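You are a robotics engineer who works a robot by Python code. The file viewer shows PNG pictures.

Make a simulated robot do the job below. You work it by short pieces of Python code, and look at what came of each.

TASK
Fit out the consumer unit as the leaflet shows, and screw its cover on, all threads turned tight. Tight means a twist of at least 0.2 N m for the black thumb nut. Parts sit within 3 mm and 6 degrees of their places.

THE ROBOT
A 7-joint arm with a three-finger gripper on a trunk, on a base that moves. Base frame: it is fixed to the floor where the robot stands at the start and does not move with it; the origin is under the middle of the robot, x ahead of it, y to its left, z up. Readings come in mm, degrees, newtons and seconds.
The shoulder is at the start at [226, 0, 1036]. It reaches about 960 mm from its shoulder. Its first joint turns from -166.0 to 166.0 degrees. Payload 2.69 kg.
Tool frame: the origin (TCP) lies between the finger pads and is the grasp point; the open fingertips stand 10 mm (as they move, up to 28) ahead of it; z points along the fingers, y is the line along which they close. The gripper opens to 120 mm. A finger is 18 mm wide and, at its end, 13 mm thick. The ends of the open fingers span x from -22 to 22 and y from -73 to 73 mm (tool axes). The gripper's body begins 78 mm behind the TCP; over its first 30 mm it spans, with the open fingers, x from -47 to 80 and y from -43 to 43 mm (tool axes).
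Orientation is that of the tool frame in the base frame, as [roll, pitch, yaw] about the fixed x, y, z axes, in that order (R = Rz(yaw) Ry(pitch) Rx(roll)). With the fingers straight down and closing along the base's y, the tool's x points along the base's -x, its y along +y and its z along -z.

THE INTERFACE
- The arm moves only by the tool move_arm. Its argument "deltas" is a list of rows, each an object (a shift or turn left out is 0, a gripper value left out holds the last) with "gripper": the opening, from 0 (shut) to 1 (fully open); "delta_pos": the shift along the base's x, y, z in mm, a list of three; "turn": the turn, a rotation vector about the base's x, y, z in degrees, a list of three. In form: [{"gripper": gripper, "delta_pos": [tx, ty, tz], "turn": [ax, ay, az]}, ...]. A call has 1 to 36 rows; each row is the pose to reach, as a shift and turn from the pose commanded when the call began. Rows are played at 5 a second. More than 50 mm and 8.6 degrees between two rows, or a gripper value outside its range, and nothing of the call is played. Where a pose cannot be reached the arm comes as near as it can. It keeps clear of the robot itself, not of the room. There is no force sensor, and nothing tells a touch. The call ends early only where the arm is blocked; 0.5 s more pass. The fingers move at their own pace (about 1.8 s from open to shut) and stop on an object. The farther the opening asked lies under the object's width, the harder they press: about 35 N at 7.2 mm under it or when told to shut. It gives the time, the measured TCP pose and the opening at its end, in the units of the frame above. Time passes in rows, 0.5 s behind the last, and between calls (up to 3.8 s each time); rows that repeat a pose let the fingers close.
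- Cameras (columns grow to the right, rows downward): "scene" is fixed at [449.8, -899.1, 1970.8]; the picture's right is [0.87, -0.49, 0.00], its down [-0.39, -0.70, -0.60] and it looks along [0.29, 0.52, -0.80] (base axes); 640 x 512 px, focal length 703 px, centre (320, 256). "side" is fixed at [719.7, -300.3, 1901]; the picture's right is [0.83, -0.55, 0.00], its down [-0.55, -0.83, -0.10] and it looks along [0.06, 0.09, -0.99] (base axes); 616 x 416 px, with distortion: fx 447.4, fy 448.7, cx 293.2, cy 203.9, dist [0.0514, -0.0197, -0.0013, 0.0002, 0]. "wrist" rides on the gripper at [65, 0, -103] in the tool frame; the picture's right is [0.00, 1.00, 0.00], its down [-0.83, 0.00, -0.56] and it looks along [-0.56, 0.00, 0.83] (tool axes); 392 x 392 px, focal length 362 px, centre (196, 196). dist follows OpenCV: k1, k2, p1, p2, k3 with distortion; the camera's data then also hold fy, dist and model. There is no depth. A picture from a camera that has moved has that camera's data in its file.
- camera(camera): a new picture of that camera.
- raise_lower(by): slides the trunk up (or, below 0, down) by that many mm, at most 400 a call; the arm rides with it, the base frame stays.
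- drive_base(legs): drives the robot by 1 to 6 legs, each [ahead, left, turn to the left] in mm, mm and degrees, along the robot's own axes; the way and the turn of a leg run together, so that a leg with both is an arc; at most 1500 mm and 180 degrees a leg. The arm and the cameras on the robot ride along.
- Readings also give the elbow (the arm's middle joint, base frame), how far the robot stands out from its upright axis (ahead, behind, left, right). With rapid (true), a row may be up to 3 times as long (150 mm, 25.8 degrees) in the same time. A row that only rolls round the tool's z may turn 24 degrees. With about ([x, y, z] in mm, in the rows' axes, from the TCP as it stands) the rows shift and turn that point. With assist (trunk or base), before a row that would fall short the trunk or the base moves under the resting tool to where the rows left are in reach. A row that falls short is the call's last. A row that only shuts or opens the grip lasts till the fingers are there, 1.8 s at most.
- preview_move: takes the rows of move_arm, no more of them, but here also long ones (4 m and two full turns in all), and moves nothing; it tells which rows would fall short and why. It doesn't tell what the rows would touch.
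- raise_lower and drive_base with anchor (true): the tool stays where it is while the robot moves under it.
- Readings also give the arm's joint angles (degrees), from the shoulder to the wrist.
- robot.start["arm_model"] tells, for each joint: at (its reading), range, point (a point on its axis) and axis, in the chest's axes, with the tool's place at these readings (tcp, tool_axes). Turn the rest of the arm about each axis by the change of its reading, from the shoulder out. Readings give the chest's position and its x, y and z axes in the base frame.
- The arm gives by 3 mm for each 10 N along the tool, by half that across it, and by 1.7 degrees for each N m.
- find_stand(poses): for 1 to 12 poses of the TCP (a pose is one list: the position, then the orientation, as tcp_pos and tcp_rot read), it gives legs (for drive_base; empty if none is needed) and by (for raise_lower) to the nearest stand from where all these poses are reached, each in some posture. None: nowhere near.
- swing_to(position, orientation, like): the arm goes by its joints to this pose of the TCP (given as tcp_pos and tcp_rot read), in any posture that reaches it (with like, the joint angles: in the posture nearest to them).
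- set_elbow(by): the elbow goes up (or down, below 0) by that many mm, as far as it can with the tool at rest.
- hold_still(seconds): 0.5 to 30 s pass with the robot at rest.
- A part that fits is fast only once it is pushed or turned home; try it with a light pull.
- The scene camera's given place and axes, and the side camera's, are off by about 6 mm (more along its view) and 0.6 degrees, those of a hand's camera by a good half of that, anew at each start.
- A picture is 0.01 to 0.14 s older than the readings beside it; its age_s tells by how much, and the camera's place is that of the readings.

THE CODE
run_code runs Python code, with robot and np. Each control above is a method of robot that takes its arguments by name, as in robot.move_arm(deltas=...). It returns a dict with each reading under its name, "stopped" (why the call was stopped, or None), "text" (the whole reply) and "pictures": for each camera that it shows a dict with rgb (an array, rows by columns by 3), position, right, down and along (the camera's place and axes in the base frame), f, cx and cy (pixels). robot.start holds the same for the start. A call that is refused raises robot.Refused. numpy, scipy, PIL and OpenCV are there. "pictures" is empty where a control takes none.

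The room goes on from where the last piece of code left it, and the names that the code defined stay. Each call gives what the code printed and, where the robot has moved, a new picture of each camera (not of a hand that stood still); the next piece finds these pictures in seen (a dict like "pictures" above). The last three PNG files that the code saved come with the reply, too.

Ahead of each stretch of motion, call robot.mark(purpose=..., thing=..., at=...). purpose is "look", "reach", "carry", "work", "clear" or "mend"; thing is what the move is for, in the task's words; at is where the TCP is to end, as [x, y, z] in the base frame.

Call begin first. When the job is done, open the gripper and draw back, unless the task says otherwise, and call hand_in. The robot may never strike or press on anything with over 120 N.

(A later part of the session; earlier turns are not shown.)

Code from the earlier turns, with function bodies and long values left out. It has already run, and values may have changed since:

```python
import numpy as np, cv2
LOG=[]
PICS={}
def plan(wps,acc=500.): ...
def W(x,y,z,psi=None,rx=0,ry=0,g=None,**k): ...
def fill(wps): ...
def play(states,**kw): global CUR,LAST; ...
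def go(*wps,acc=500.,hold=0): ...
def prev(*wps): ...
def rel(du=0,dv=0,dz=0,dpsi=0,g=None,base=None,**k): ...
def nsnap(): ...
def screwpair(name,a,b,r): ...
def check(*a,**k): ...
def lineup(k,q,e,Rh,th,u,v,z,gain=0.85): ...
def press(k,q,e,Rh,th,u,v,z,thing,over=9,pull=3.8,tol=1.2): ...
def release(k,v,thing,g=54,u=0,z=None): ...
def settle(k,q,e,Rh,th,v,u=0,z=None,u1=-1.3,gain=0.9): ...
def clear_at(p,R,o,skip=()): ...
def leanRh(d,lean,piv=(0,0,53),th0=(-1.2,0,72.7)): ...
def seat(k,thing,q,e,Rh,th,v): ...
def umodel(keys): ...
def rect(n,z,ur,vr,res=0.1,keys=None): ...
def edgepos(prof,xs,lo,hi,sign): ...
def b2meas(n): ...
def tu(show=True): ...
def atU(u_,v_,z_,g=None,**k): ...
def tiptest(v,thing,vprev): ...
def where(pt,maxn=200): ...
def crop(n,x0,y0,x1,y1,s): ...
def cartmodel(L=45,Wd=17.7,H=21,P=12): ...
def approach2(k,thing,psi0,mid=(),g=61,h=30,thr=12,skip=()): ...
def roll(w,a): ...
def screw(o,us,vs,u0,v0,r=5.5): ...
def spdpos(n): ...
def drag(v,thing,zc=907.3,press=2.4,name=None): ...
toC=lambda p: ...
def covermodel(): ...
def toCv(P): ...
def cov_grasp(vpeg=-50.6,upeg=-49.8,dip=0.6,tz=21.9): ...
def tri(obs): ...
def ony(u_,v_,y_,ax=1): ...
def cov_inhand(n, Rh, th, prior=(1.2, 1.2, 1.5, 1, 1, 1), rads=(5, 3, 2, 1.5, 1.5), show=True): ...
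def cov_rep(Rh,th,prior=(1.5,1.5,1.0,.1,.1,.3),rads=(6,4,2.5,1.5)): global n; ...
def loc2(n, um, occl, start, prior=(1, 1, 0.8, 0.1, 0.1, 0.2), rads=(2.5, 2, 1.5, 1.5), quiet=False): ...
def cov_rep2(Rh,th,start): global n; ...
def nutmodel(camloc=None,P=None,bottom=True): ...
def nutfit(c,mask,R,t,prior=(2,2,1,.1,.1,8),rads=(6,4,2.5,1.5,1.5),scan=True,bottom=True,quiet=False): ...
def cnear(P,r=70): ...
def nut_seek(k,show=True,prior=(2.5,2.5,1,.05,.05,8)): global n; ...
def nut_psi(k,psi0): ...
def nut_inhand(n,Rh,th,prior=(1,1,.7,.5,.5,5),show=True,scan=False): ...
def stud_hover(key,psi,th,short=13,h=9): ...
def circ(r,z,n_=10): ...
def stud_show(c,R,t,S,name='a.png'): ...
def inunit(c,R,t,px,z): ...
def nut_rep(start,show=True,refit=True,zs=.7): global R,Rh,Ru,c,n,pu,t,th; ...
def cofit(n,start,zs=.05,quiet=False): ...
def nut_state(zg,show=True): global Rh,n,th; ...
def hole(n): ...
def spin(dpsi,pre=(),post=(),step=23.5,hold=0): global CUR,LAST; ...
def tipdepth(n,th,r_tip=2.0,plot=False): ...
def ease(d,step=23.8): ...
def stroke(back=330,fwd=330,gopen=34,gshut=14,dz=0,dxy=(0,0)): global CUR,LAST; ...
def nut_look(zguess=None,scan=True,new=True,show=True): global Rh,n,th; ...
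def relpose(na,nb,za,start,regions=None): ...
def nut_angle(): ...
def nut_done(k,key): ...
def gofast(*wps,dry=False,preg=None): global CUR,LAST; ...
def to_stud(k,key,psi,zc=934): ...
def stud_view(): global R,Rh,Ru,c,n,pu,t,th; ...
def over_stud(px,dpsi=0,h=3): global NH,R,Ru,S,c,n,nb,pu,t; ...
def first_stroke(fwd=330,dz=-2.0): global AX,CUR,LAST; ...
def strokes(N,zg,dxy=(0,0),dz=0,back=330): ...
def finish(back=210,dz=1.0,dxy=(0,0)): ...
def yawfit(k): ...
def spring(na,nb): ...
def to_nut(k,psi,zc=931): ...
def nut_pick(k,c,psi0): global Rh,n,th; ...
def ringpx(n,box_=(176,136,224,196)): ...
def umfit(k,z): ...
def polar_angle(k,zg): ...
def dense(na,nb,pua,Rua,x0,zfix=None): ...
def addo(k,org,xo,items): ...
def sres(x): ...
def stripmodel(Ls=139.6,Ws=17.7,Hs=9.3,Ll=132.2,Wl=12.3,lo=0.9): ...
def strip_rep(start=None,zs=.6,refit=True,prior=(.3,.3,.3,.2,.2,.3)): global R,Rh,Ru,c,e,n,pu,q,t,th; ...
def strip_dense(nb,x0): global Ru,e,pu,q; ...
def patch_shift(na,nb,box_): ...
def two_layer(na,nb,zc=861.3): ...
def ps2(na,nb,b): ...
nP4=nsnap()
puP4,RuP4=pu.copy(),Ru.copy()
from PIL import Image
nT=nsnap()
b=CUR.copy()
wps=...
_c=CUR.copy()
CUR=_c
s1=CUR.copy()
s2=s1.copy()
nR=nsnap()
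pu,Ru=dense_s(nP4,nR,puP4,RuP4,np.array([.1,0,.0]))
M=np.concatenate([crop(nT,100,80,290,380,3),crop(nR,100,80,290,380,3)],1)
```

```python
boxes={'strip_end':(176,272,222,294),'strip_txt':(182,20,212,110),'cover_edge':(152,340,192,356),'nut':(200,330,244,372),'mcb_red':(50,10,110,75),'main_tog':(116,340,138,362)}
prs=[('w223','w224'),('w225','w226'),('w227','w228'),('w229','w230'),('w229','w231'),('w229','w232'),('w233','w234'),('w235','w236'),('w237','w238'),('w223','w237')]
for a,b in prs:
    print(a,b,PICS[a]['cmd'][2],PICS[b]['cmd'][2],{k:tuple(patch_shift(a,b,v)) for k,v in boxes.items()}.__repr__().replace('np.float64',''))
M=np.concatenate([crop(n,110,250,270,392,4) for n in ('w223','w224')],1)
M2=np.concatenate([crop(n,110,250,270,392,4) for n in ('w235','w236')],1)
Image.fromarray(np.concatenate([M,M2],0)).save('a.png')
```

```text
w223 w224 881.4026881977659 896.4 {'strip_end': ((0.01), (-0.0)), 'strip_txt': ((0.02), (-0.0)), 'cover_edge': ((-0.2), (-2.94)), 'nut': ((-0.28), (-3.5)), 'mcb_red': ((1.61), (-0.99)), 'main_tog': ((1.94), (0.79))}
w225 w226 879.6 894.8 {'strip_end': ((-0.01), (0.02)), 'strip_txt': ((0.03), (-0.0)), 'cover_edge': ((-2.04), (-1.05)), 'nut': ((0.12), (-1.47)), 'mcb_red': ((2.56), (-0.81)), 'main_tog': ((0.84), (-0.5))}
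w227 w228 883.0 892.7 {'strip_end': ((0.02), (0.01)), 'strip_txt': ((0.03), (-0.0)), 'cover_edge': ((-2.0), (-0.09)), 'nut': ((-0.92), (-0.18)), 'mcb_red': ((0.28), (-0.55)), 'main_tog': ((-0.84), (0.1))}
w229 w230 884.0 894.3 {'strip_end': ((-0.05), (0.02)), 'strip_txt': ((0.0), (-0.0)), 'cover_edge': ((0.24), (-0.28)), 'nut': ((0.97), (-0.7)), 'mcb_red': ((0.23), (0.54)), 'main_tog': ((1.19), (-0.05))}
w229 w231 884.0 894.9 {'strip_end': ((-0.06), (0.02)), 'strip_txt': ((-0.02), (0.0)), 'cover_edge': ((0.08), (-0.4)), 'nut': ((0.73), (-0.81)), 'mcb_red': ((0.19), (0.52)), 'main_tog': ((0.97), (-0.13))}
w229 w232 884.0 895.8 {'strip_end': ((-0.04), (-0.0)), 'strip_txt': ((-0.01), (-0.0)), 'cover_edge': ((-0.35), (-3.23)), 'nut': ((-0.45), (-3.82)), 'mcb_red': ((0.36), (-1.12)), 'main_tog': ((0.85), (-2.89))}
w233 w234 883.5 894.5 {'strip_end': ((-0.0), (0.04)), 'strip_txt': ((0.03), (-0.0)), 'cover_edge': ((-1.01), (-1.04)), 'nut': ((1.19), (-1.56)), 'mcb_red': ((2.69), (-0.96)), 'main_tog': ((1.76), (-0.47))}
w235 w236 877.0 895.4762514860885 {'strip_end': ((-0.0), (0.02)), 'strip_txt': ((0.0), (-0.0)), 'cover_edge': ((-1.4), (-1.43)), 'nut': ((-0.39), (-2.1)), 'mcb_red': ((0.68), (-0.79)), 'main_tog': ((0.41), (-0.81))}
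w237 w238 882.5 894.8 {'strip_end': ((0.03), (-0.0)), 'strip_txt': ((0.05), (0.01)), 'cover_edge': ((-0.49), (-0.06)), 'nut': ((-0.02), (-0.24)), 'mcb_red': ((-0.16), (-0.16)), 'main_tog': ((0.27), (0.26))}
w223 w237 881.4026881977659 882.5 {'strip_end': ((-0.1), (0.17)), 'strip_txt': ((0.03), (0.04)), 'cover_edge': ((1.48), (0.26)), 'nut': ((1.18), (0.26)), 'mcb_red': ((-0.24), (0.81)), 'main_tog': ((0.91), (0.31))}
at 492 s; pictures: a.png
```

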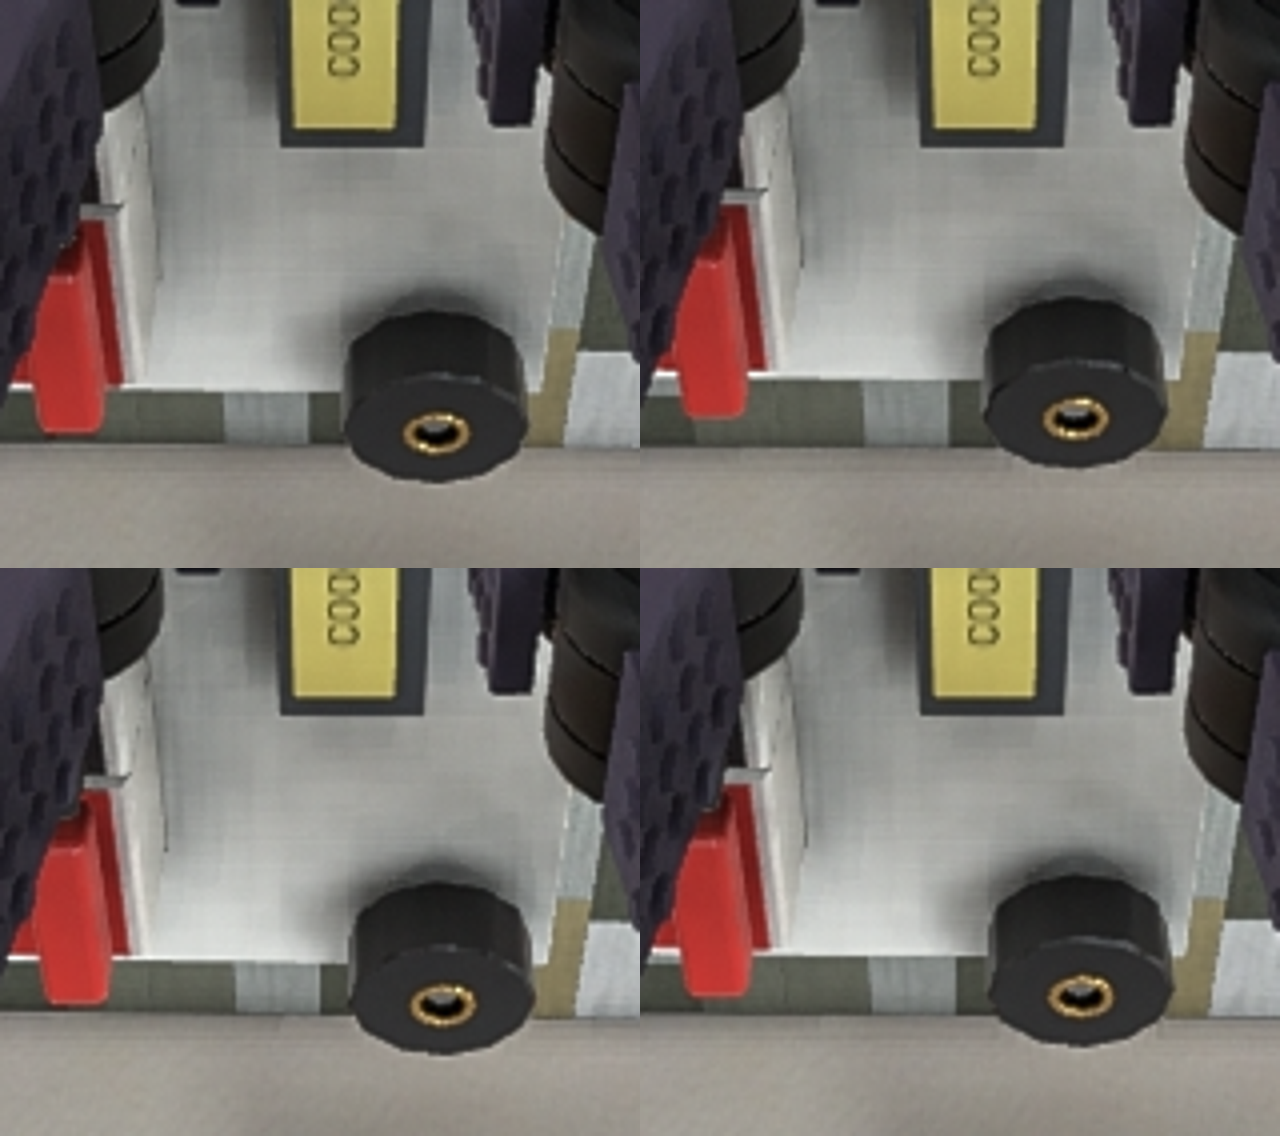

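```python
def edge_row(n,c0=160,c1=192,r0=340,r1=360):
    A=PICS[n]['rgb'].astype(float).mean(2)[r0:r1,c0:c1]
    out=[]
    for j in range(A.shape[1]):
        p=A[:,j]; g=-np.diff(p); i=int(np.argmax(g)); lo=max(i-2,0); hi=i+3
        w=np.clip(g[lo:hi],0,None); out.append(r0+(w*np.arange(lo,lo+len(w))).sum()/w.sum()+.5)
    return np.mean(out)
for i in range(222,240):
    n='w%d'%i
    s=patch_shift('w223',n,(206,348,234,368)) if i!=239 else None
    t=patch_shift('w223',n,(0,238,18,274)) if i!=239 else None
    if s is None: continue
    print(n,'cmdz %.1f'%PICS[n]['cmd'][2],'edge %.2f'%(edge_row(n)-edge_row('w223')),'nutcore',s,'diff %.2f'%(edge_row(n)-edge_row('w223')-s[1]),'tri',t, 'orange',patch_shift('w223',n,(25,205,90,250)))
```

```text
w222 cmdz 892.4 edge 0.09 nutcore [ 0.39 -0.24] diff 0.33 tri [-0.44  1.07] orange [0.04 0.79]
w223 cmdz 881.4 edge 0.00 nutcore [0. 0.] diff 0.00 tri [-0.  0.] orange [ 0. -0.]
w224 cmdz 896.4 edge -2.95 nutcore [-0.08  0.33] diff -3.28 tri [ 2.1  -2.57] orange [ 1.88 -2.89]
w225 cmdz 879.6 edge 0.56 nutcore [1.65 0.68] diff -0.12 tri [1.35 1.48] orange [0.65 1.64]
w226 cmdz 894.8 edge -0.55 nutcore [ 1.88 -0.83] diff 0.28 tri [1.87 0.97] orange [1.81 0.5 ]
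w227 cmdz 883.0 edge 0.65 nutcore [1.64 0.8 ] diff -0.15 tri [1.65 1.2 ] orange [1.23 1.5 ]
w228 cmdz 892.7 edge 0.52 nutcore [0.73 0.63] diff -0.11 tri [0.48 1.11] orange [0.67 1.3 ]
w229 cmdz 884.0 edge 0.58 nutcore [0.76 0.72] diff -0.14 tri [0.63 0.98] orange [0.69 1.25]
w230 cmdz 894.3 edge 0.21 nutcore [1.81 0.07] diff 0.14 tri [1.33 1.65] orange [1.42 1.65]
w231 cmdz 894.9 edge 0.16 nutcore [ 1.58 -0.06] diff 0.22 tri [1.21 1.46] orange [1.35 1.48]
w232 cmdz 895.8 edge -2.71 nutcore [ 0.49 -3.13] diff 0.42 tri [ 1.93 -1.38] orange [ 1.58 -1.84]
w233 cmdz 883.5 edge 0.47 nutcore [0.56 0.61] diff -0.14 tri [0.17 1.31] orange [-0.17  1.53]
w234 cmdz 894.5 edge -0.58 nutcore [ 1.82 -0.99] diff 0.41 tri [1.45 1.04] orange [1.63 0.65]
w235 cmdz 877.0 edge 0.65 nutcore [1.64 1.02] diff -0.37 tri [1.93 0.62] orange [1.27 1.14]
w236 cmdz 895.5 edge -0.89 nutcore [ 1.24 -1.15] diff 0.26 tri [ 2.16 -0.29] orange [ 1.7 -0.3]
w237 cmdz 882.5 edge 0.17 nutcore [1.15 0.28] diff -0.11 tri [0.97 0.7 ] orange [0.65 0.85]
w238 cmdz 894.8 edge 0.10 nutcore [1.11 0.02] diff 0.08 tri [0.65 0.94] orange [0.48 0.86]
at 492 s; pictures: none, as the robot has not moved
```

```python
print(len(LOG))
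for i,l in enumerate(LOG[:125]):
    c,dp,dr,o,q=l
    print(i,np.round(c[:4],1),'g',round(c[6]),'z',round(c[2]+dp[2],1),'dp',np.round(dp,1),'open',o)
```

```text
n 8.0
16 [ 786.9 -114.6  856.    91.8] g 0 z 856.9 dp [-1.1 -0.7  0.9] open 8.0
17 [ 789.4 -112.3  852.    91.8] g 0 z 851.6 dp [-1.7 -0.3 -0.4] open 8.0
18 [ 788.8 -112.5  838.    91.8] g 0 z 845.7 dp [-0.2 -0.6  7.7] open 8.0
19 [ 788.8 -112.5  848.7   91.8] g 0 z 845.7 dp [-0.2 -0.5 -3. ] open 8.0
20 [ 788.1 -112.5  846.2   91.8] g 12 z 845.6 dp [-0.6 -0.8 -0.6] open 12.4
21 [1000. -385.  935.   15.] g 20 z 933.3 dp [-0.6  0.4 -1.7] open 19.9
22 [1126.6 -363.5  882.3    5.1] g 20 z 879.6 dp [ 0.4  1.2 -2.7] open 19.9
23 [1137.5 -355.4  843.9    5.3] g 20 z 842.1 dp [-0.4  1.6 -1.8] open 19.9
24 [1138.  -355.4  842.1    5.3] g 0 z 841.8 dp [-1.   1.3 -0.3] open 7.8
25 [783.3  -4.3 855.2  91.8] g 0 z 855.5 dp [-0.1  2.4  0.3] open 7.8
26 [784.2  -6.9 851.7  92.1] g 0 z 850.7 dp [-0.9  2.9 -1. ] open 7.8
27 [784.9  -6.2 838.9  92.1] g 0 z 845.2 dp [-0.5  1.2  6.3] open 7.8
28 [784.9  -6.2 849.4  92.1] g 0 z 845.2 dp [-0.4  1.3 -4.2] open 7.8
29 [784.2  -6.2 846.4  92.1] g 12 z 847.5 dp [-1.2  1.9  1.1] open 12.5
30 [ 865.9 -160.9  917.3   63.9] g 54 z 918.3 dp [-0.6 -3.6  1. ] open 53.4
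31 [ 869.6 -150.9  874.4   63.5] g 54 z 875.7 dp [-0.4  1.1  1.3] open 53.4
32 [ 870.2 -156.2  873.5   63.5] g 0 z 874.4 dp [-0.3  1.4  0.9] open 36.0
33 [725.3  26.6 910.6 182.1] g 0 z 909.4 dp [-1.6  0.7 -1.2] open 36.0
34 [727.3  27.8 899.2 181.5] g 0 z 898.8 dp [-0.4  1.7 -0.4] open 36.0
35 [725.8  27.4 885.  181.5] g 0 z 888.3 dp [-2.4  2.3  3.3] open 36.0
36 [726.   27.4 879.5 181.5] g 0 z 888.3 dp [-2.5  2.3  8.8] open 36.0
37 [726.   27.4 891.9 181.5] g 0 z 888.3 dp [-2.5  2.3 -3.6] open 36.0
38 [726.   27.4 888.9 181.5] g 48 z 888.2 dp [-2.3  2.3 -0.7] open 48.0
39 [920.9   2.2 909.3  88.1] g 62 z 908.9 dp [-0.6  2.3 -0.4] open 61.1
40 [920.6   0.5 875.7  88.1] g 62 z 874.9 dp [-1.2  3.2 -0.8] open 61.1
41 [920.6   0.5 875.7  88.1] g 0 z 874.7 dp [-1.6  3.  -1. ] open 44.7
42 [727.  -19.3 908.3  91.6] g 0 z 907.9 dp [-2.6  1.1 -0.4] open 44.7
43 [727.5 -13.7 897.2  92. ] g 0 z 895.2 dp [-2.2  1.  -2. ] open 44.7
44 [727.2 -12.5 883.1  91.8] g 0 z 887.6 dp [-1.7  1.5  4.5] open 44.7
45 [727.2 -12.5 893.6  91.8] g 0 z 887.6 dp [-1.7  1.5 -6. ] open 44.7
46 [727.2 -12.5 890.6  91.8] g 54 z 889.5 dp [-2.1  3.1 -1.1] open 54.5
47 [929.8  66.6 876.5  93.7] g 96 z 874.1 dp [-1.9  3.2 -2.4] open 96.2
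48 [930.8  65.7 852.8  93.5] g 96 z 850.1 dp [-1.   2.  -2.7] open 96.4
49 [929.9  67.  852.6  93.5] g 0 z 850.9 dp [-0.4  1.6 -1.7] open 79.8
50 [727.4 -40.6 886.5  92.1] g 0 z 884.4 dp [-3.1  1.6 -2.1] open 79.8
51 [727.3 -36.9 875.   91.8] g 0 z 873.5 dp [-0.8  2.1 -1.5] open 79.8
52 [728.6 -36.5 860.1  91.9] g 0 z 865.1 dp [-1.4  2.   5. ] open 79.8
53 [728.6 -36.5 870.6  91.9] g 0 z 868.7 dp [-2.4  0.3 -1.9] open 79.8
54 [728.6 -36.  854.6  91.9] g 0 z 863.5 dp [-0.7  0.4  8.9] open 79.8
55 [728.6 -36.  869.8  91.9] g 0 z 866.4 dp [-2.1  1.7 -3.4] open 79.8
56 [728.6 -36.  851.2  91.9] g 0 z 862.6 dp [-2.2  0.9 11.4] open 79.8
57 [728.6 -36.  867.9  91.9] g 0 z 864.6 dp [-2.4  1.  -3.3] open 79.8
58 [728.6 -36.  856.6  91.9] g 0 z 862.1 dp [-1.3  1.5  5.5] open 79.8
59 [728.6 -36.  866.   91.9] g 0 z 862.2 dp [-1.4  1.6 -3.8] open 79.8
60 [728.6 -38.  865.   91.9] g 0 z 862.5 dp [-1.4  3.4 -2.5] open 79.8
61 [728.7 -40.5 865.   91.9] g 0 z 863.1 dp [-2.2  2.5 -1.9] open 79.8
62 [728.6 -36.9 878.   91.9] g 0 z 875.2 dp [-2.   1.  -2.8] open 79.8
63 [728.3 -35.3 854.6  91.9] g 0 z 863.1 dp [-1.1  0.5  8.5] open 79.8
64 [728.3 -35.3 868.9  91.9] g 0 z 863.2 dp [-1.   0.5 -5.7] open 79.8
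65 [728.3 -35.3 865.4  91.9] g 89 z 864.6 dp [-1.7  1.2 -0.8] open 88.2
66 [ 899.  -306.4  904.7  193.5] g 61 z 903.3 dp [-3.5  0.4 -1.4] open 60.6
67 [ 900.3 -306.6  875.3  193.2] g 61 z 873.9 dp [ 0.6  1.5 -1.4] open 60.6
68 [ 897.9 -306.7  875.3  192.9] g 0 z 874.6 dp [-0.8  0.2 -0.7] open 44.9
69 [729.1 -58.9 906.9  91.7] g 0 z 906.0 dp [-3.3  2.1 -0.9] open 44.9
70 [729.6 -55.4 899.6  91.4] g 0 z 898.6 dp [-1.   1.8 -1. ] open 44.9
71 [728.7 -53.7 879.1  91.5] g 0 z 886.3 dp [-0.8  1.1  7.2] open 45.2
72 [728.7 -53.7 891.9  91.5] g 0 z 886.3 dp [-0.7  1.1 -5.6] open 45.2
73 [728.7 -53.7 888.6  91.5] g 54 z 887.3 dp [-0.4  2.6 -1.3] open 54.4
74 [ 952.7 -397.9  904.9   87.5] g 61 z 904.7 dp [-0.8  1.1 -0.2] open 60.2
75 [ 953.2 -398.   872.8   87.5] g 61 z 872.8 dp [-1.   2.3  0. ] open 60.2
76 [ 952.7 -399.6  873.4   87.4] g 0 z 873.6 dp [0.3 1.5 0.2] open 44.8
77 [728.3 -77.4 913.   91.8] g 0 z 911.5 dp [-2.9  0.6 -1.5] open 44.8
78 [730.  -71.9 901.2  91.7] g 0 z 900.5 dp [-1.7  1.7 -0.7] open 44.8
79 [730.3 -72.2 879.   91.5] g 0 z 885.5 dp [-2.7  0.6  6.5] open 44.8
80 [730.3 -72.2 891.8  91.5] g 0 z 885.6 dp [-2.6  0.7 -6.2] open 44.8
81 [730.3 -72.2 888.5  91.5] g 54 z 887.1 dp [ 0.2  2.3 -1.4] open 54.2
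82 [1052.8 -378.2  904.9   87.3] g 61 z 904.1 dp [ 0.2  3.4 -0.8] open 60.8
83 [1052.3 -380.2  874.1   87.3] g 61 z 872.5 dp [-1.3  3.1 -1.6] open 60.8
84 [1052.8 -380.   876.3   87.3] g 0 z 875.6 dp [-0.5  1.9 -0.7] open 44.4
85 [729.3 -94.9 914.4  91.9] g 0 z 915.5 dp [-2.6  1.   1.1] open 44.4
86 [730.5 -90.6 899.8  91.9] g 0 z 899.7 dp [-2.6  2.2 -0.1] open 44.4
87 [730.9 -90.6 879.9  91.9] g 0 z 888.3 dp [-1.9  2.   8.4] open 44.4
88 [730.9 -90.6 892.7  91.9] g 0 z 888.3 dp [-1.8  2.  -4.4] open 44.4
89 [730.9 -90.6 889.4  91.9] g 54 z 887.3 dp [-1.3  1.6 -2.1] open 54.4
90 [1071.9 -462.6  904.8  248.8] g 61 z 901.9 dp [-1.2  2.8 -2.9] open 60.2
91 [1072.1 -464.7  875.9  248.4] g 61 z 874.8 dp [-1.8  2.7 -1.1] open 60.2
92 [1072.1 -464.7  875.9  248.4] g 0 z 875.0 dp [-1.8  2.8 -0.9] open 44.9
93 [ 730.2 -112.7  913.9   91.9] g 0 z 911.5 dp [-1.1  2.  -2.4] open 44.9
94 [ 729.9 -108.1  901.1   91.9] g 0 z 900.2 dp [-0.9  1.8 -0.9] open 44.9
95 [ 730.1 -107.7  880.3   91.9] g 0 z 887.6 dp [-0.9  0.4  7.3] open 44.9
96 [ 730.1 -107.7  893.1   91.9] g 0 z 887.6 dp [-0.8  0.3 -5.5] open 44.9
97 [ 730.1 -107.7  889.8   91.9] g 54 z 887.7 dp [-0.6  0.7 -2.1] open 54.3
98 [945.7 -37.1 904.7 268.2] g 61 z 903.4 dp [ 0.   2.8 -1.3] open 60.4
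99 [943.4 -39.7 875.7 267.9] g 61 z 871.6 dp [-1.6  1.6 -4.1] open 60.4
100 [945.  -38.1 877.  267.4] g 0 z 874.5 dp [-1.9  1.3 -2.5] open 44.7
101 [ 730.8 -130.9  913.8   91.7] g 0 z 911.3 dp [ 0.2  0.  -2.5] open 44.7
102 [ 730.4 -125.3  901.5   91.6] g 0 z 901.4 dp [-0.6  0.2 -0.1] open 44.7
103 [ 730.4 -126.   880.2   91.5] g 0 z 888.2 dp [-0.6  0.4  8. ] open 44.7
104 [ 730.4 -126.   893.    91.5] g 0 z 888.2 dp [-0.6  0.4 -4.8] open 44.7
105 [ 730.4 -126.   889.7   91.5] g 54 z 888.2 dp [-3.3  1.7 -1.5] open 54.1
106 [1156.5 -428.3  904.2   22.8] g 61 z 903.9 dp [-0.2  3.2 -0.3] open 61.3
107 [1163.2 -428.   874.4   22.3] g 61 z 874.5 dp [-1.3  1.6  0.1] open 61.3
108 [1164.4 -427.8  874.8   21.9] g 0 z 874.7 dp [-0.5  2.  -0.1] open 44.8
109 [ 731.3 -152.6  913.5   91.5] g 0 z 913.9 dp [-1.9  1.3  0.4] open 44.8
110 [ 731.7 -147.3  899.1   91.7] g 0 z 898.6 dp [-1.8  0.2 -0.5] open 44.8
111 [ 731.7 -146.8  880.9   91.6] g 0 z 887.5 dp [-1.5 -0.9  6.6] open 44.8
112 [ 731.7 -146.8  893.7   91.6] g 0 z 887.5 dp [-1.4 -0.4 -6.2] open 44.8
113 [ 731.7 -146.8  890.4   91.6] g 54 z 889.7 dp [-0.9  2.7 -0.7] open 53.9
114 [ 958.9 -322.9  905.2  -18.4] g 61 z 902.6 dp [-3.5  1.7 -2.6] open 60.6
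115 [ 961.  -324.2  875.9  -18.9] g 61 z 875.5 dp [-4.2  2.1 -0.4] open 60.6
116 [ 960.9 -324.8  874.8  -19. ] g 0 z 874.7 dp [-1.4  1.4 -0.1] open 44.8
117 [ 731.6 -165.4  917.3   91.7] g 0 z 915.2 dp [-2.9 -0.9 -2.1] open 44.8
118 [ 733.4 -159.5  902.2   91.7] g 0 z 905.3 dp [-2.2  0.9  3.1] open 44.8
119 [ 732.4 -160.1  900.7   91.7] g 0 z 899.1 dp [-2.2  0.4 -1.6] open 44.8
120 [ 732.7 -160.5  880.9   91.7] g 0 z 887.4 dp [-1.2  1.8  6.5] open 44.8
121 [ 732.7 -160.5  893.7   91.7] g 0 z 892.6 dp [-1.8  0.9 -1.1] open 44.8
122 [ 732.5 -161.3  877.5   91.7] g 0 z 886.6 dp [-1.6  1.7  9.1] open 44.8
123 [ 732.5 -161.3  890.3   91.7] g 0 z 886.7 dp [-1.5  1.7 -3.6] open 44.8
124 [ 732.5 -161.3  891.9   91.7] g 0 z 886.7 dp [-1.5  1.7 -5.2] open 44.8
at 492 s; pictures: none, as the robot has not moved
```

```python
robot.mark(purpose='work',thing='label strip',at=[679.2,-65.3,897.3])
s1=CUR.copy(); s1[0]-=0.4; s1[2]=894.3
s2=s1.copy(); s2[6]=6
r=play([s1,s2])
nG=nsnap()
puG,RuG=dense_s(nP4,nG,puP4,RuP4,np.array([0,-1.,-.9]))
print('rel to P4',puG-puP4)
r=go(rel(0,0,3.0,v=8),hold=1)
nH=nsnap()
puH,RuH=dense_s(nG,nH,puG,RuG,np.array([0,0,1.]))
print('rise',puH-puG)
print({k:tuple(patch_shift(nG,nH,v)) for k,v in boxes.items()}.__repr__().replace('np.float64',''))
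M=np.concatenate([crop(n,100,80,290,380,3) for n in (nG,nH)],1)
Image.fromarray(M).save('a.png')
```

```text
t 492.4 cmd [679.18 -65.31 894.3   91.82   0.     0.     6.  ] dp [-0.48  2.11 -2.6 ] dr [ 0.01 -0.3   0.28] open 18.0 q [-118.2, 102.2, 70.2, 128.0, 68.1, 97.2, 74.6]
n 5123 rel [-0.08 -0.34 -0.33  0.09  0.02 -0.03  1.05 -1.54] rms 3.0
rel to P4 [-0.08 -0.34 -0.33]
t 493.2 cmd [679.18 -65.31 897.3   91.82   0.     0.     6.  ] dp [-2.18  2.61 -1.4 ] dr [-0.08 -0.5   0.28] open 18.0 q [-118.3, 102.3, 69.7, 127.7, 67.6, 97.5, 74.8]
n 5095 rel [-0.37  0.44  3.82 -0.1   0.07 -0.06  0.95 -0.41] rms 3.9
rise [-0.37  0.44  3.82]
{'strip_end': ((0.03), (-0.02)), 'strip_txt': ((-0.03), (0.01)), 'cover_edge': ((-0.12), (-5.85)), 'nut': ((-1.16), (-6.19)), 'mcb_red': ((1.45), (-3.74)), 'main_tog': ((1.18), (-5.39))}
at 493 s; pictures: scene, wrist, side, a.png
```

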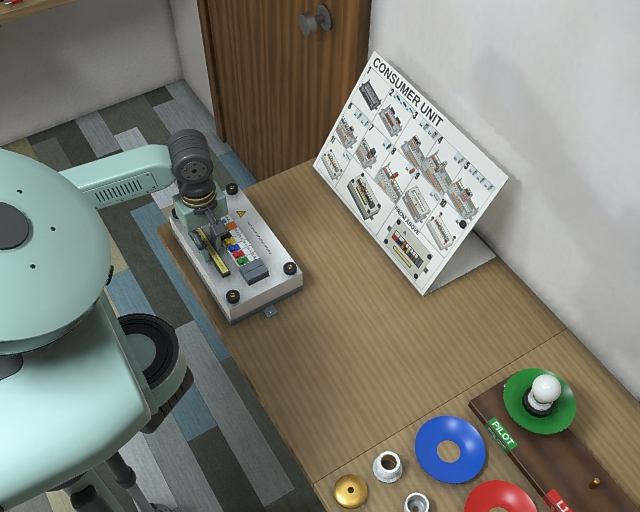

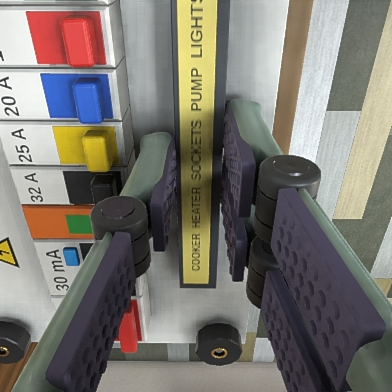

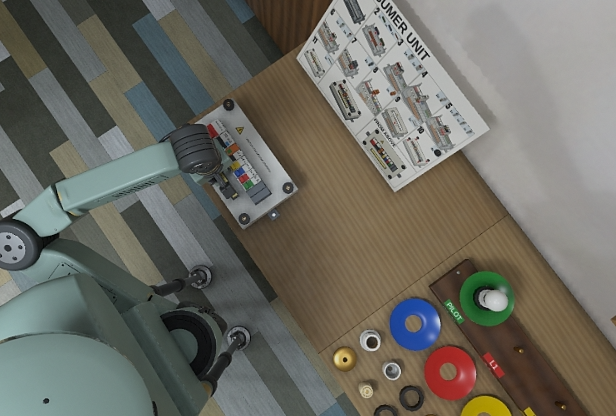

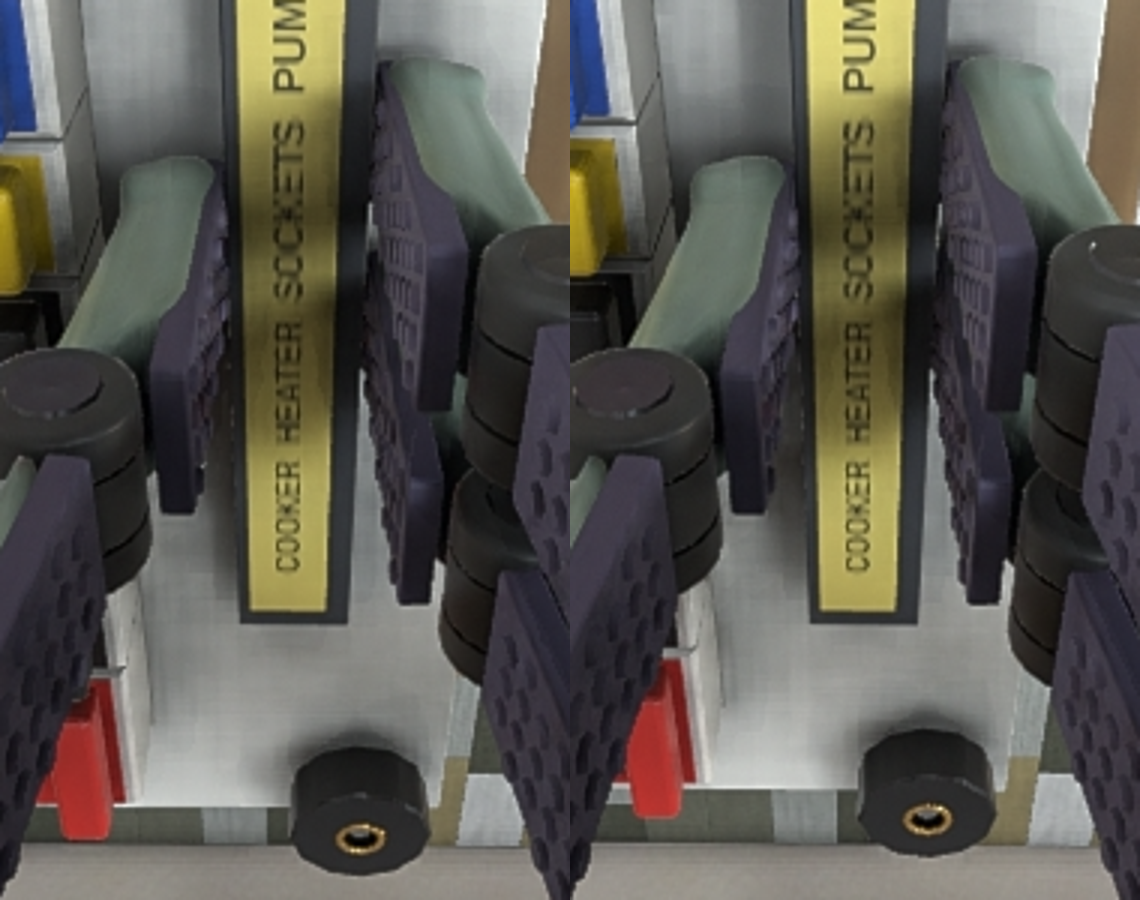

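```python
robot.mark(purpose='mend',thing='label strip',at=[679.4,-65.6,893])
r=go(rel(0.15,-0.3,904.5-CUR[2],v=35),rel(0.15,-0.3,883.0-CUR[2],v=28),hold=1)
nF=nsnap()
puF,RuF=dense_s(nG,nF,puG,RuG,np.array([0,0,0.]))
print('vs seated',puF-puG)
print({k:tuple(patch_shift(nG,nF,v)) for k,v in boxes.items()}.__repr__().replace('np.float64',''))
M=np.concatenate([crop(n,100,80,290,380,3) for n in (nG,nF)],1)
Image.fromarray(M).save('a.png')
```

```text
t 494.4 cmd [679.34 -65.61 883.    91.82   0.     0.     6.  ] dp [0.66 3.31 9.  ] dr [ 0.02 -0.5   0.28] open 18.0 q [-118.1, 102.0, 70.3, 127.9, 68.3, 97.2, 74.5]
n 5015 rel [-0.06  0.   -0.05 -0.01  0.07  0.05  0.94 -3.62] rms 1.7
vs seated [-0.06  0.   -0.05]
{'strip_end': ((-0.03), (0.3)), 'strip_txt': ((-0.04), (-0.02)), 'cover_edge': ((-0.07), (0.03)), 'nut': ((-0.3), (0.14)), 'mcb_red': ((-0.05), (-0.05)), 'main_tog': ((-0.3), (-0.15))}
at 494 s; pictures: scene, wrist, side, a.png
```

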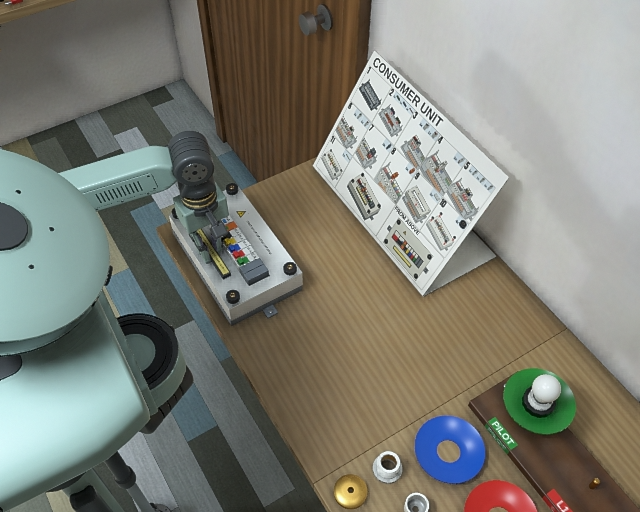

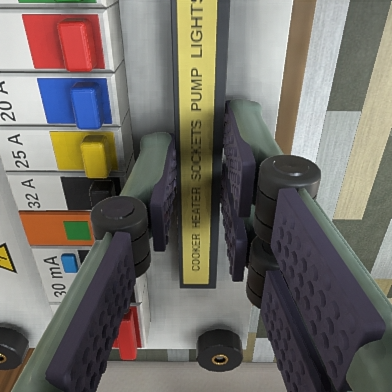

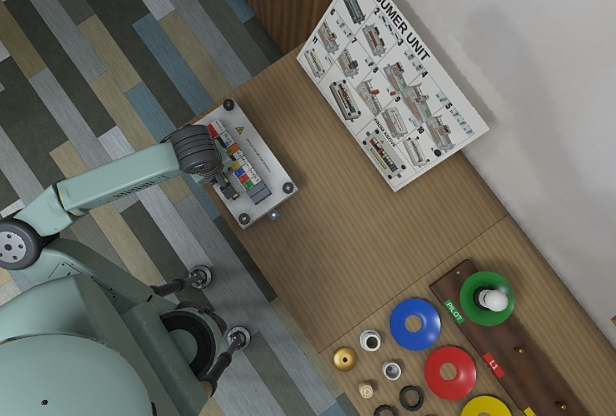

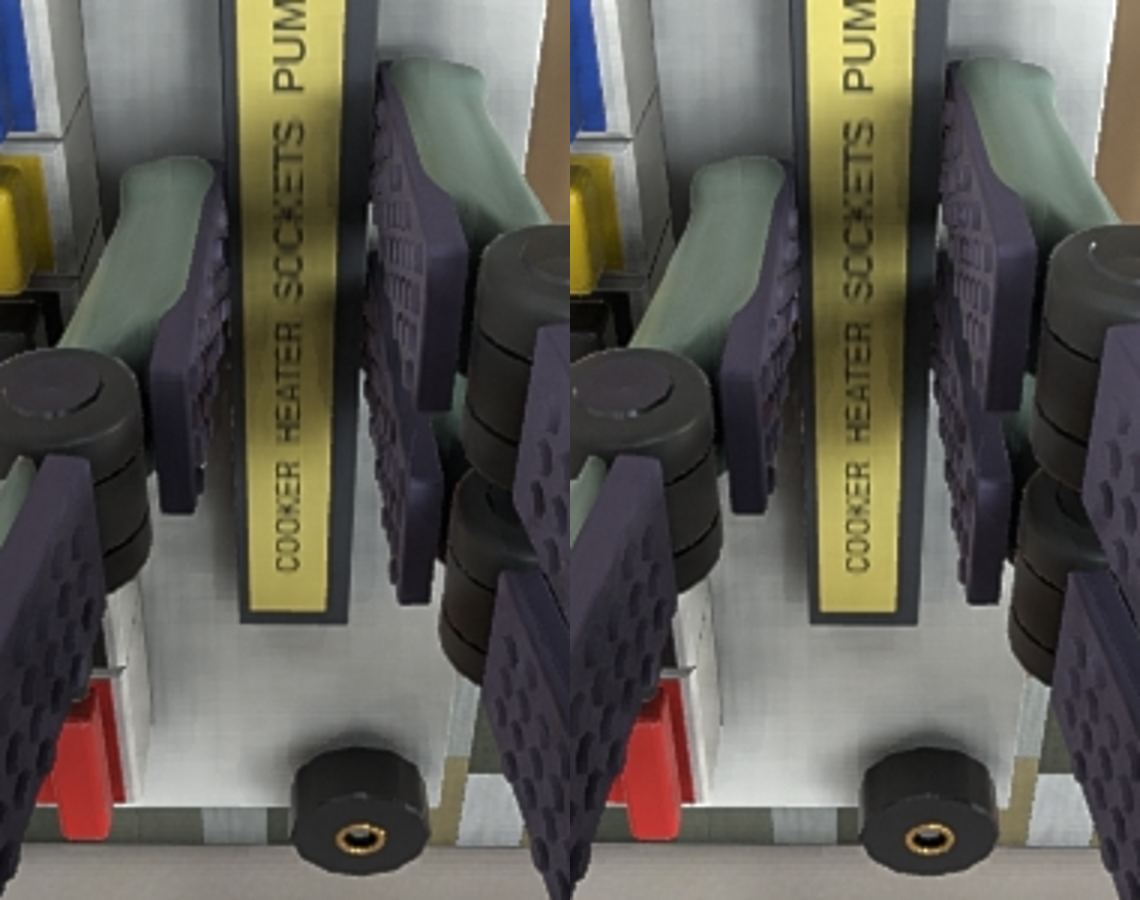

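```python
robot.mark(purpose='clear',thing='label strip',at=[715,-195,1025])
s0=CUR.copy(); s0[2]=889.5
s1=CUR.copy(); s1[2]=892.7
s2=s1.copy(); s2[6]=24
r=play([s0,s1,s1,s2])
assert r['opening']>22
wps=[W(CUR[0],CUR[1],932,91.82,0,0,24,v=90,b=8),W(685,-85,985,91.82,0,0,60,v=120,b=25),W(715,-195,1025,91.82,0,0,120,v=130)]
r=go(*wps)
nE=nsnap()
Image.fromarray(PICS[nE]['rgb']).resize((1176,1176),Image.LANCZOS).save('a.png')
```

```text
t 495.5 cmd [679.34 -65.61 892.7   91.82   0.     0.    24.  ] dp [-1.54  1.81 -2.  ] dr [-0.5  -0.12  0.28] open 24.2 q [-118.1, 101.9, 70.4, 127.9, 68.0, 97.4, 74.5]
t 498.0 cmd [ 715.   -195.   1025.     91.82    0.      0.    120.  ] dp [-1.3  1.4  0.5] dr [0.2  0.11 0.48] open 119.8 q [-99.9, 112.0, 50.7, 122.7, 48.7, 107.2, 50.5]
at 498 s; pictures: scene, wrist, side, a.png
```

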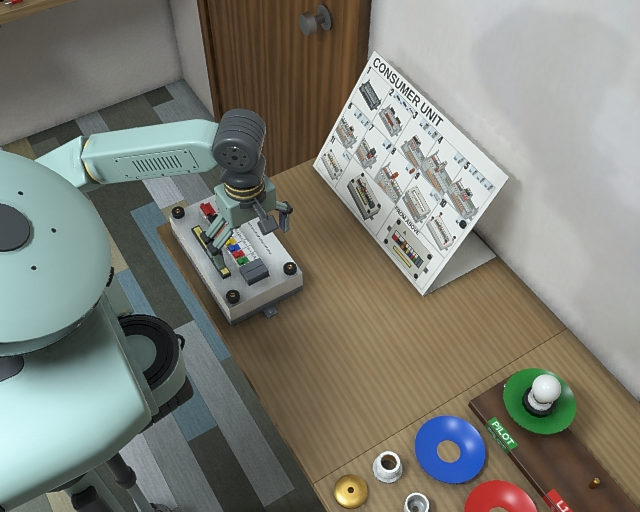

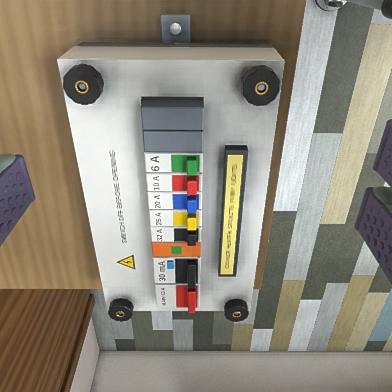

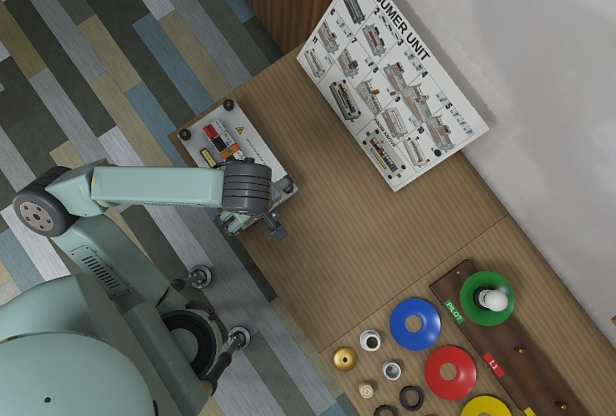

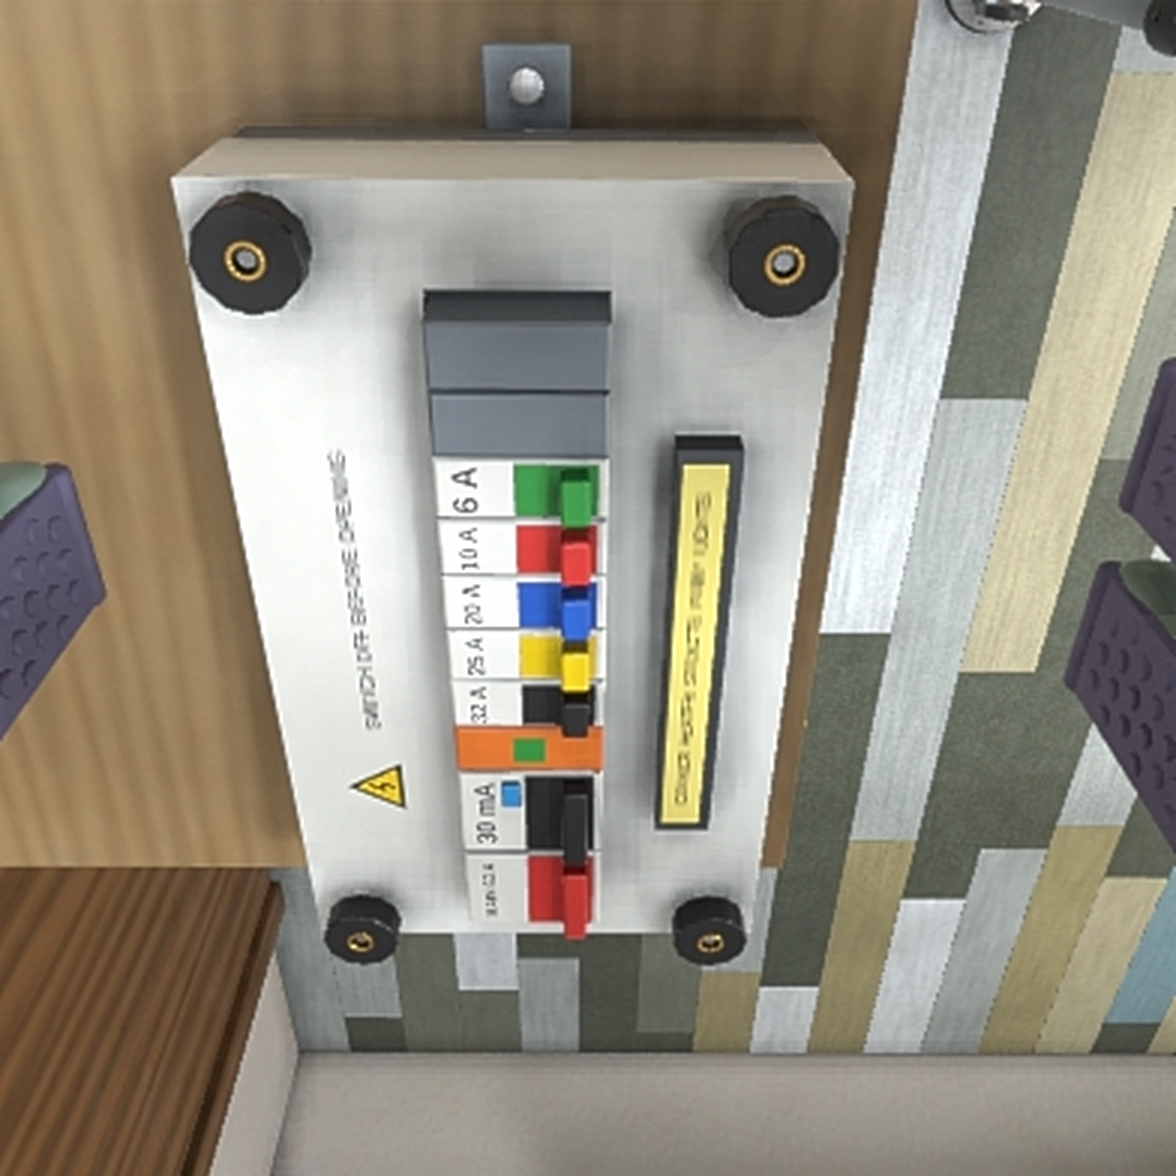

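```python
a=Image.fromarray(PICS[nE]['rgb']).rotate(-90,expand=True).resize((980,980),Image.LANCZOS).crop((140,100,980,760))
b=Image.fromarray(PICS['w2']['rgb']).crop((45,0,290,135)).rotate(180).resize((840,463),Image.LANCZOS)
M=Image.new('RGB',(840,660+463)); M.paste(a,(0,0)); M.paste(b,(0,660)); M.save('a.png')
s0=robot.start['pictures']['scene']['rgb']; s1=robot.camera(camera='scene')['pictures']['scene']['rgb']
d0=robot.start['pictures']['side']['rgb']; d1=robot.camera(camera='side')['pictures']['side']['rgb']
M=Image.new('RGB',(1280,512+416))
M.paste(Image.fromarray(s0),(0,0)); M.paste(Image.fromarray(s1),(640,0)); M.paste(Image.fromarray(d0),(0,512)); M.paste(Image.fromarray(d1),(640,512)); M.save('b.png')
```

```text
at 498 s; pictures: a.png, b.png
```

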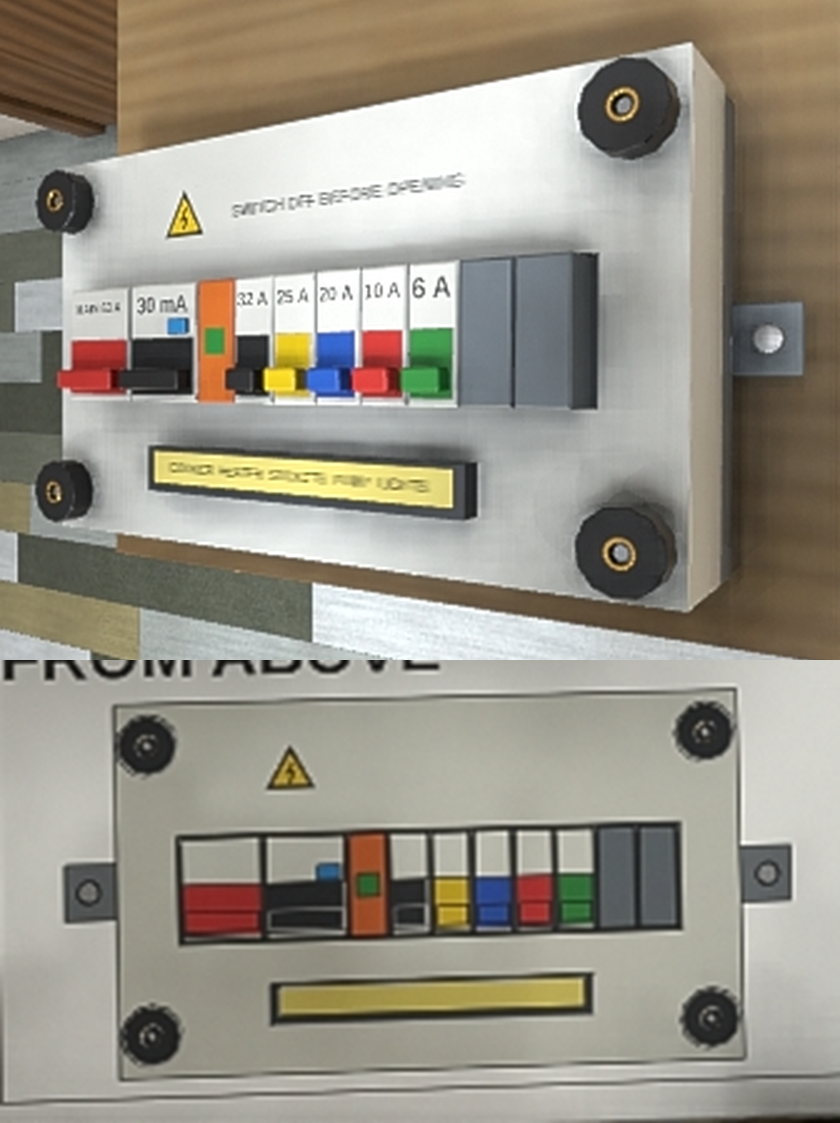

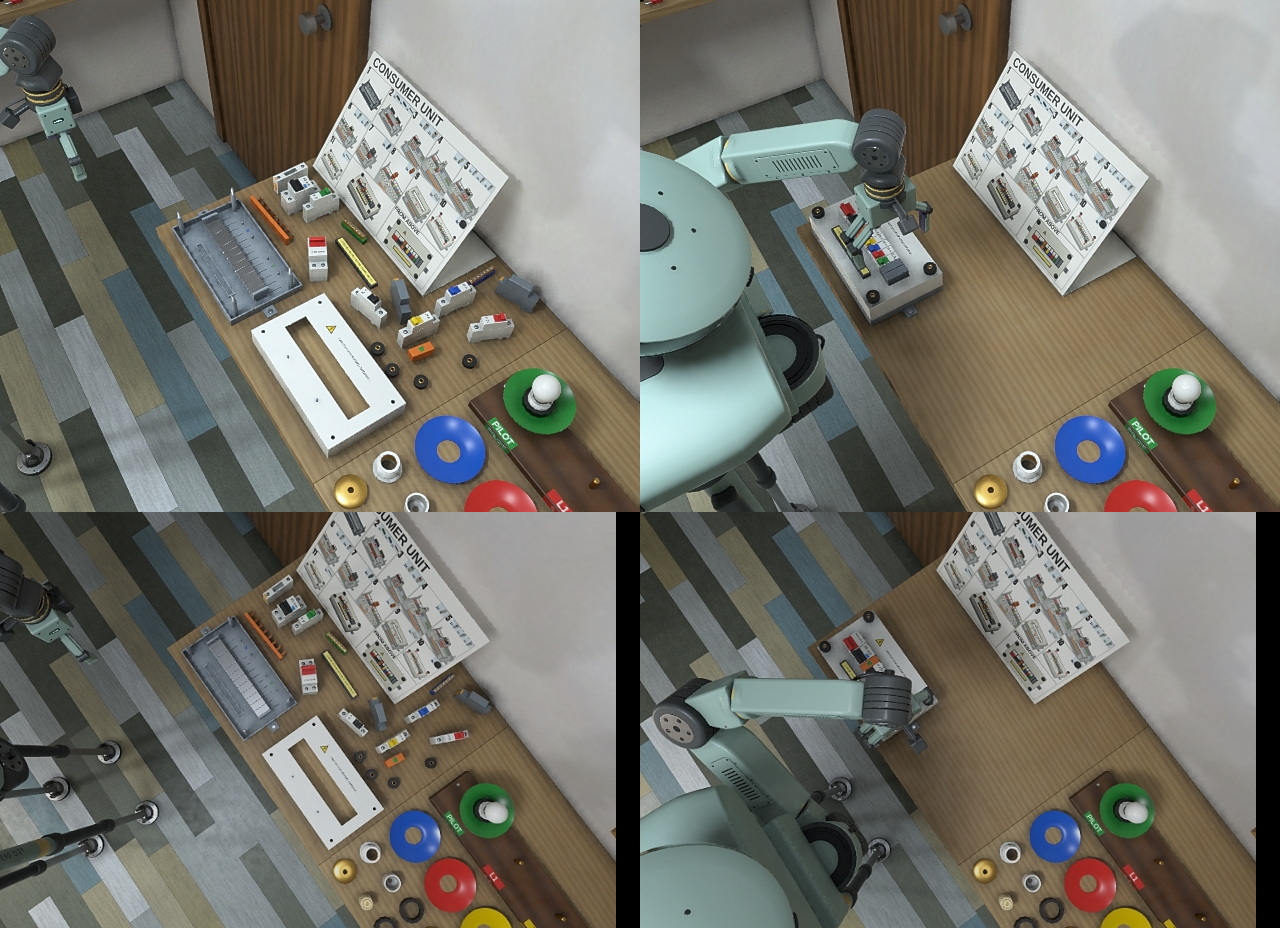

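Request:
hand_in()

```text
Handed in.
```

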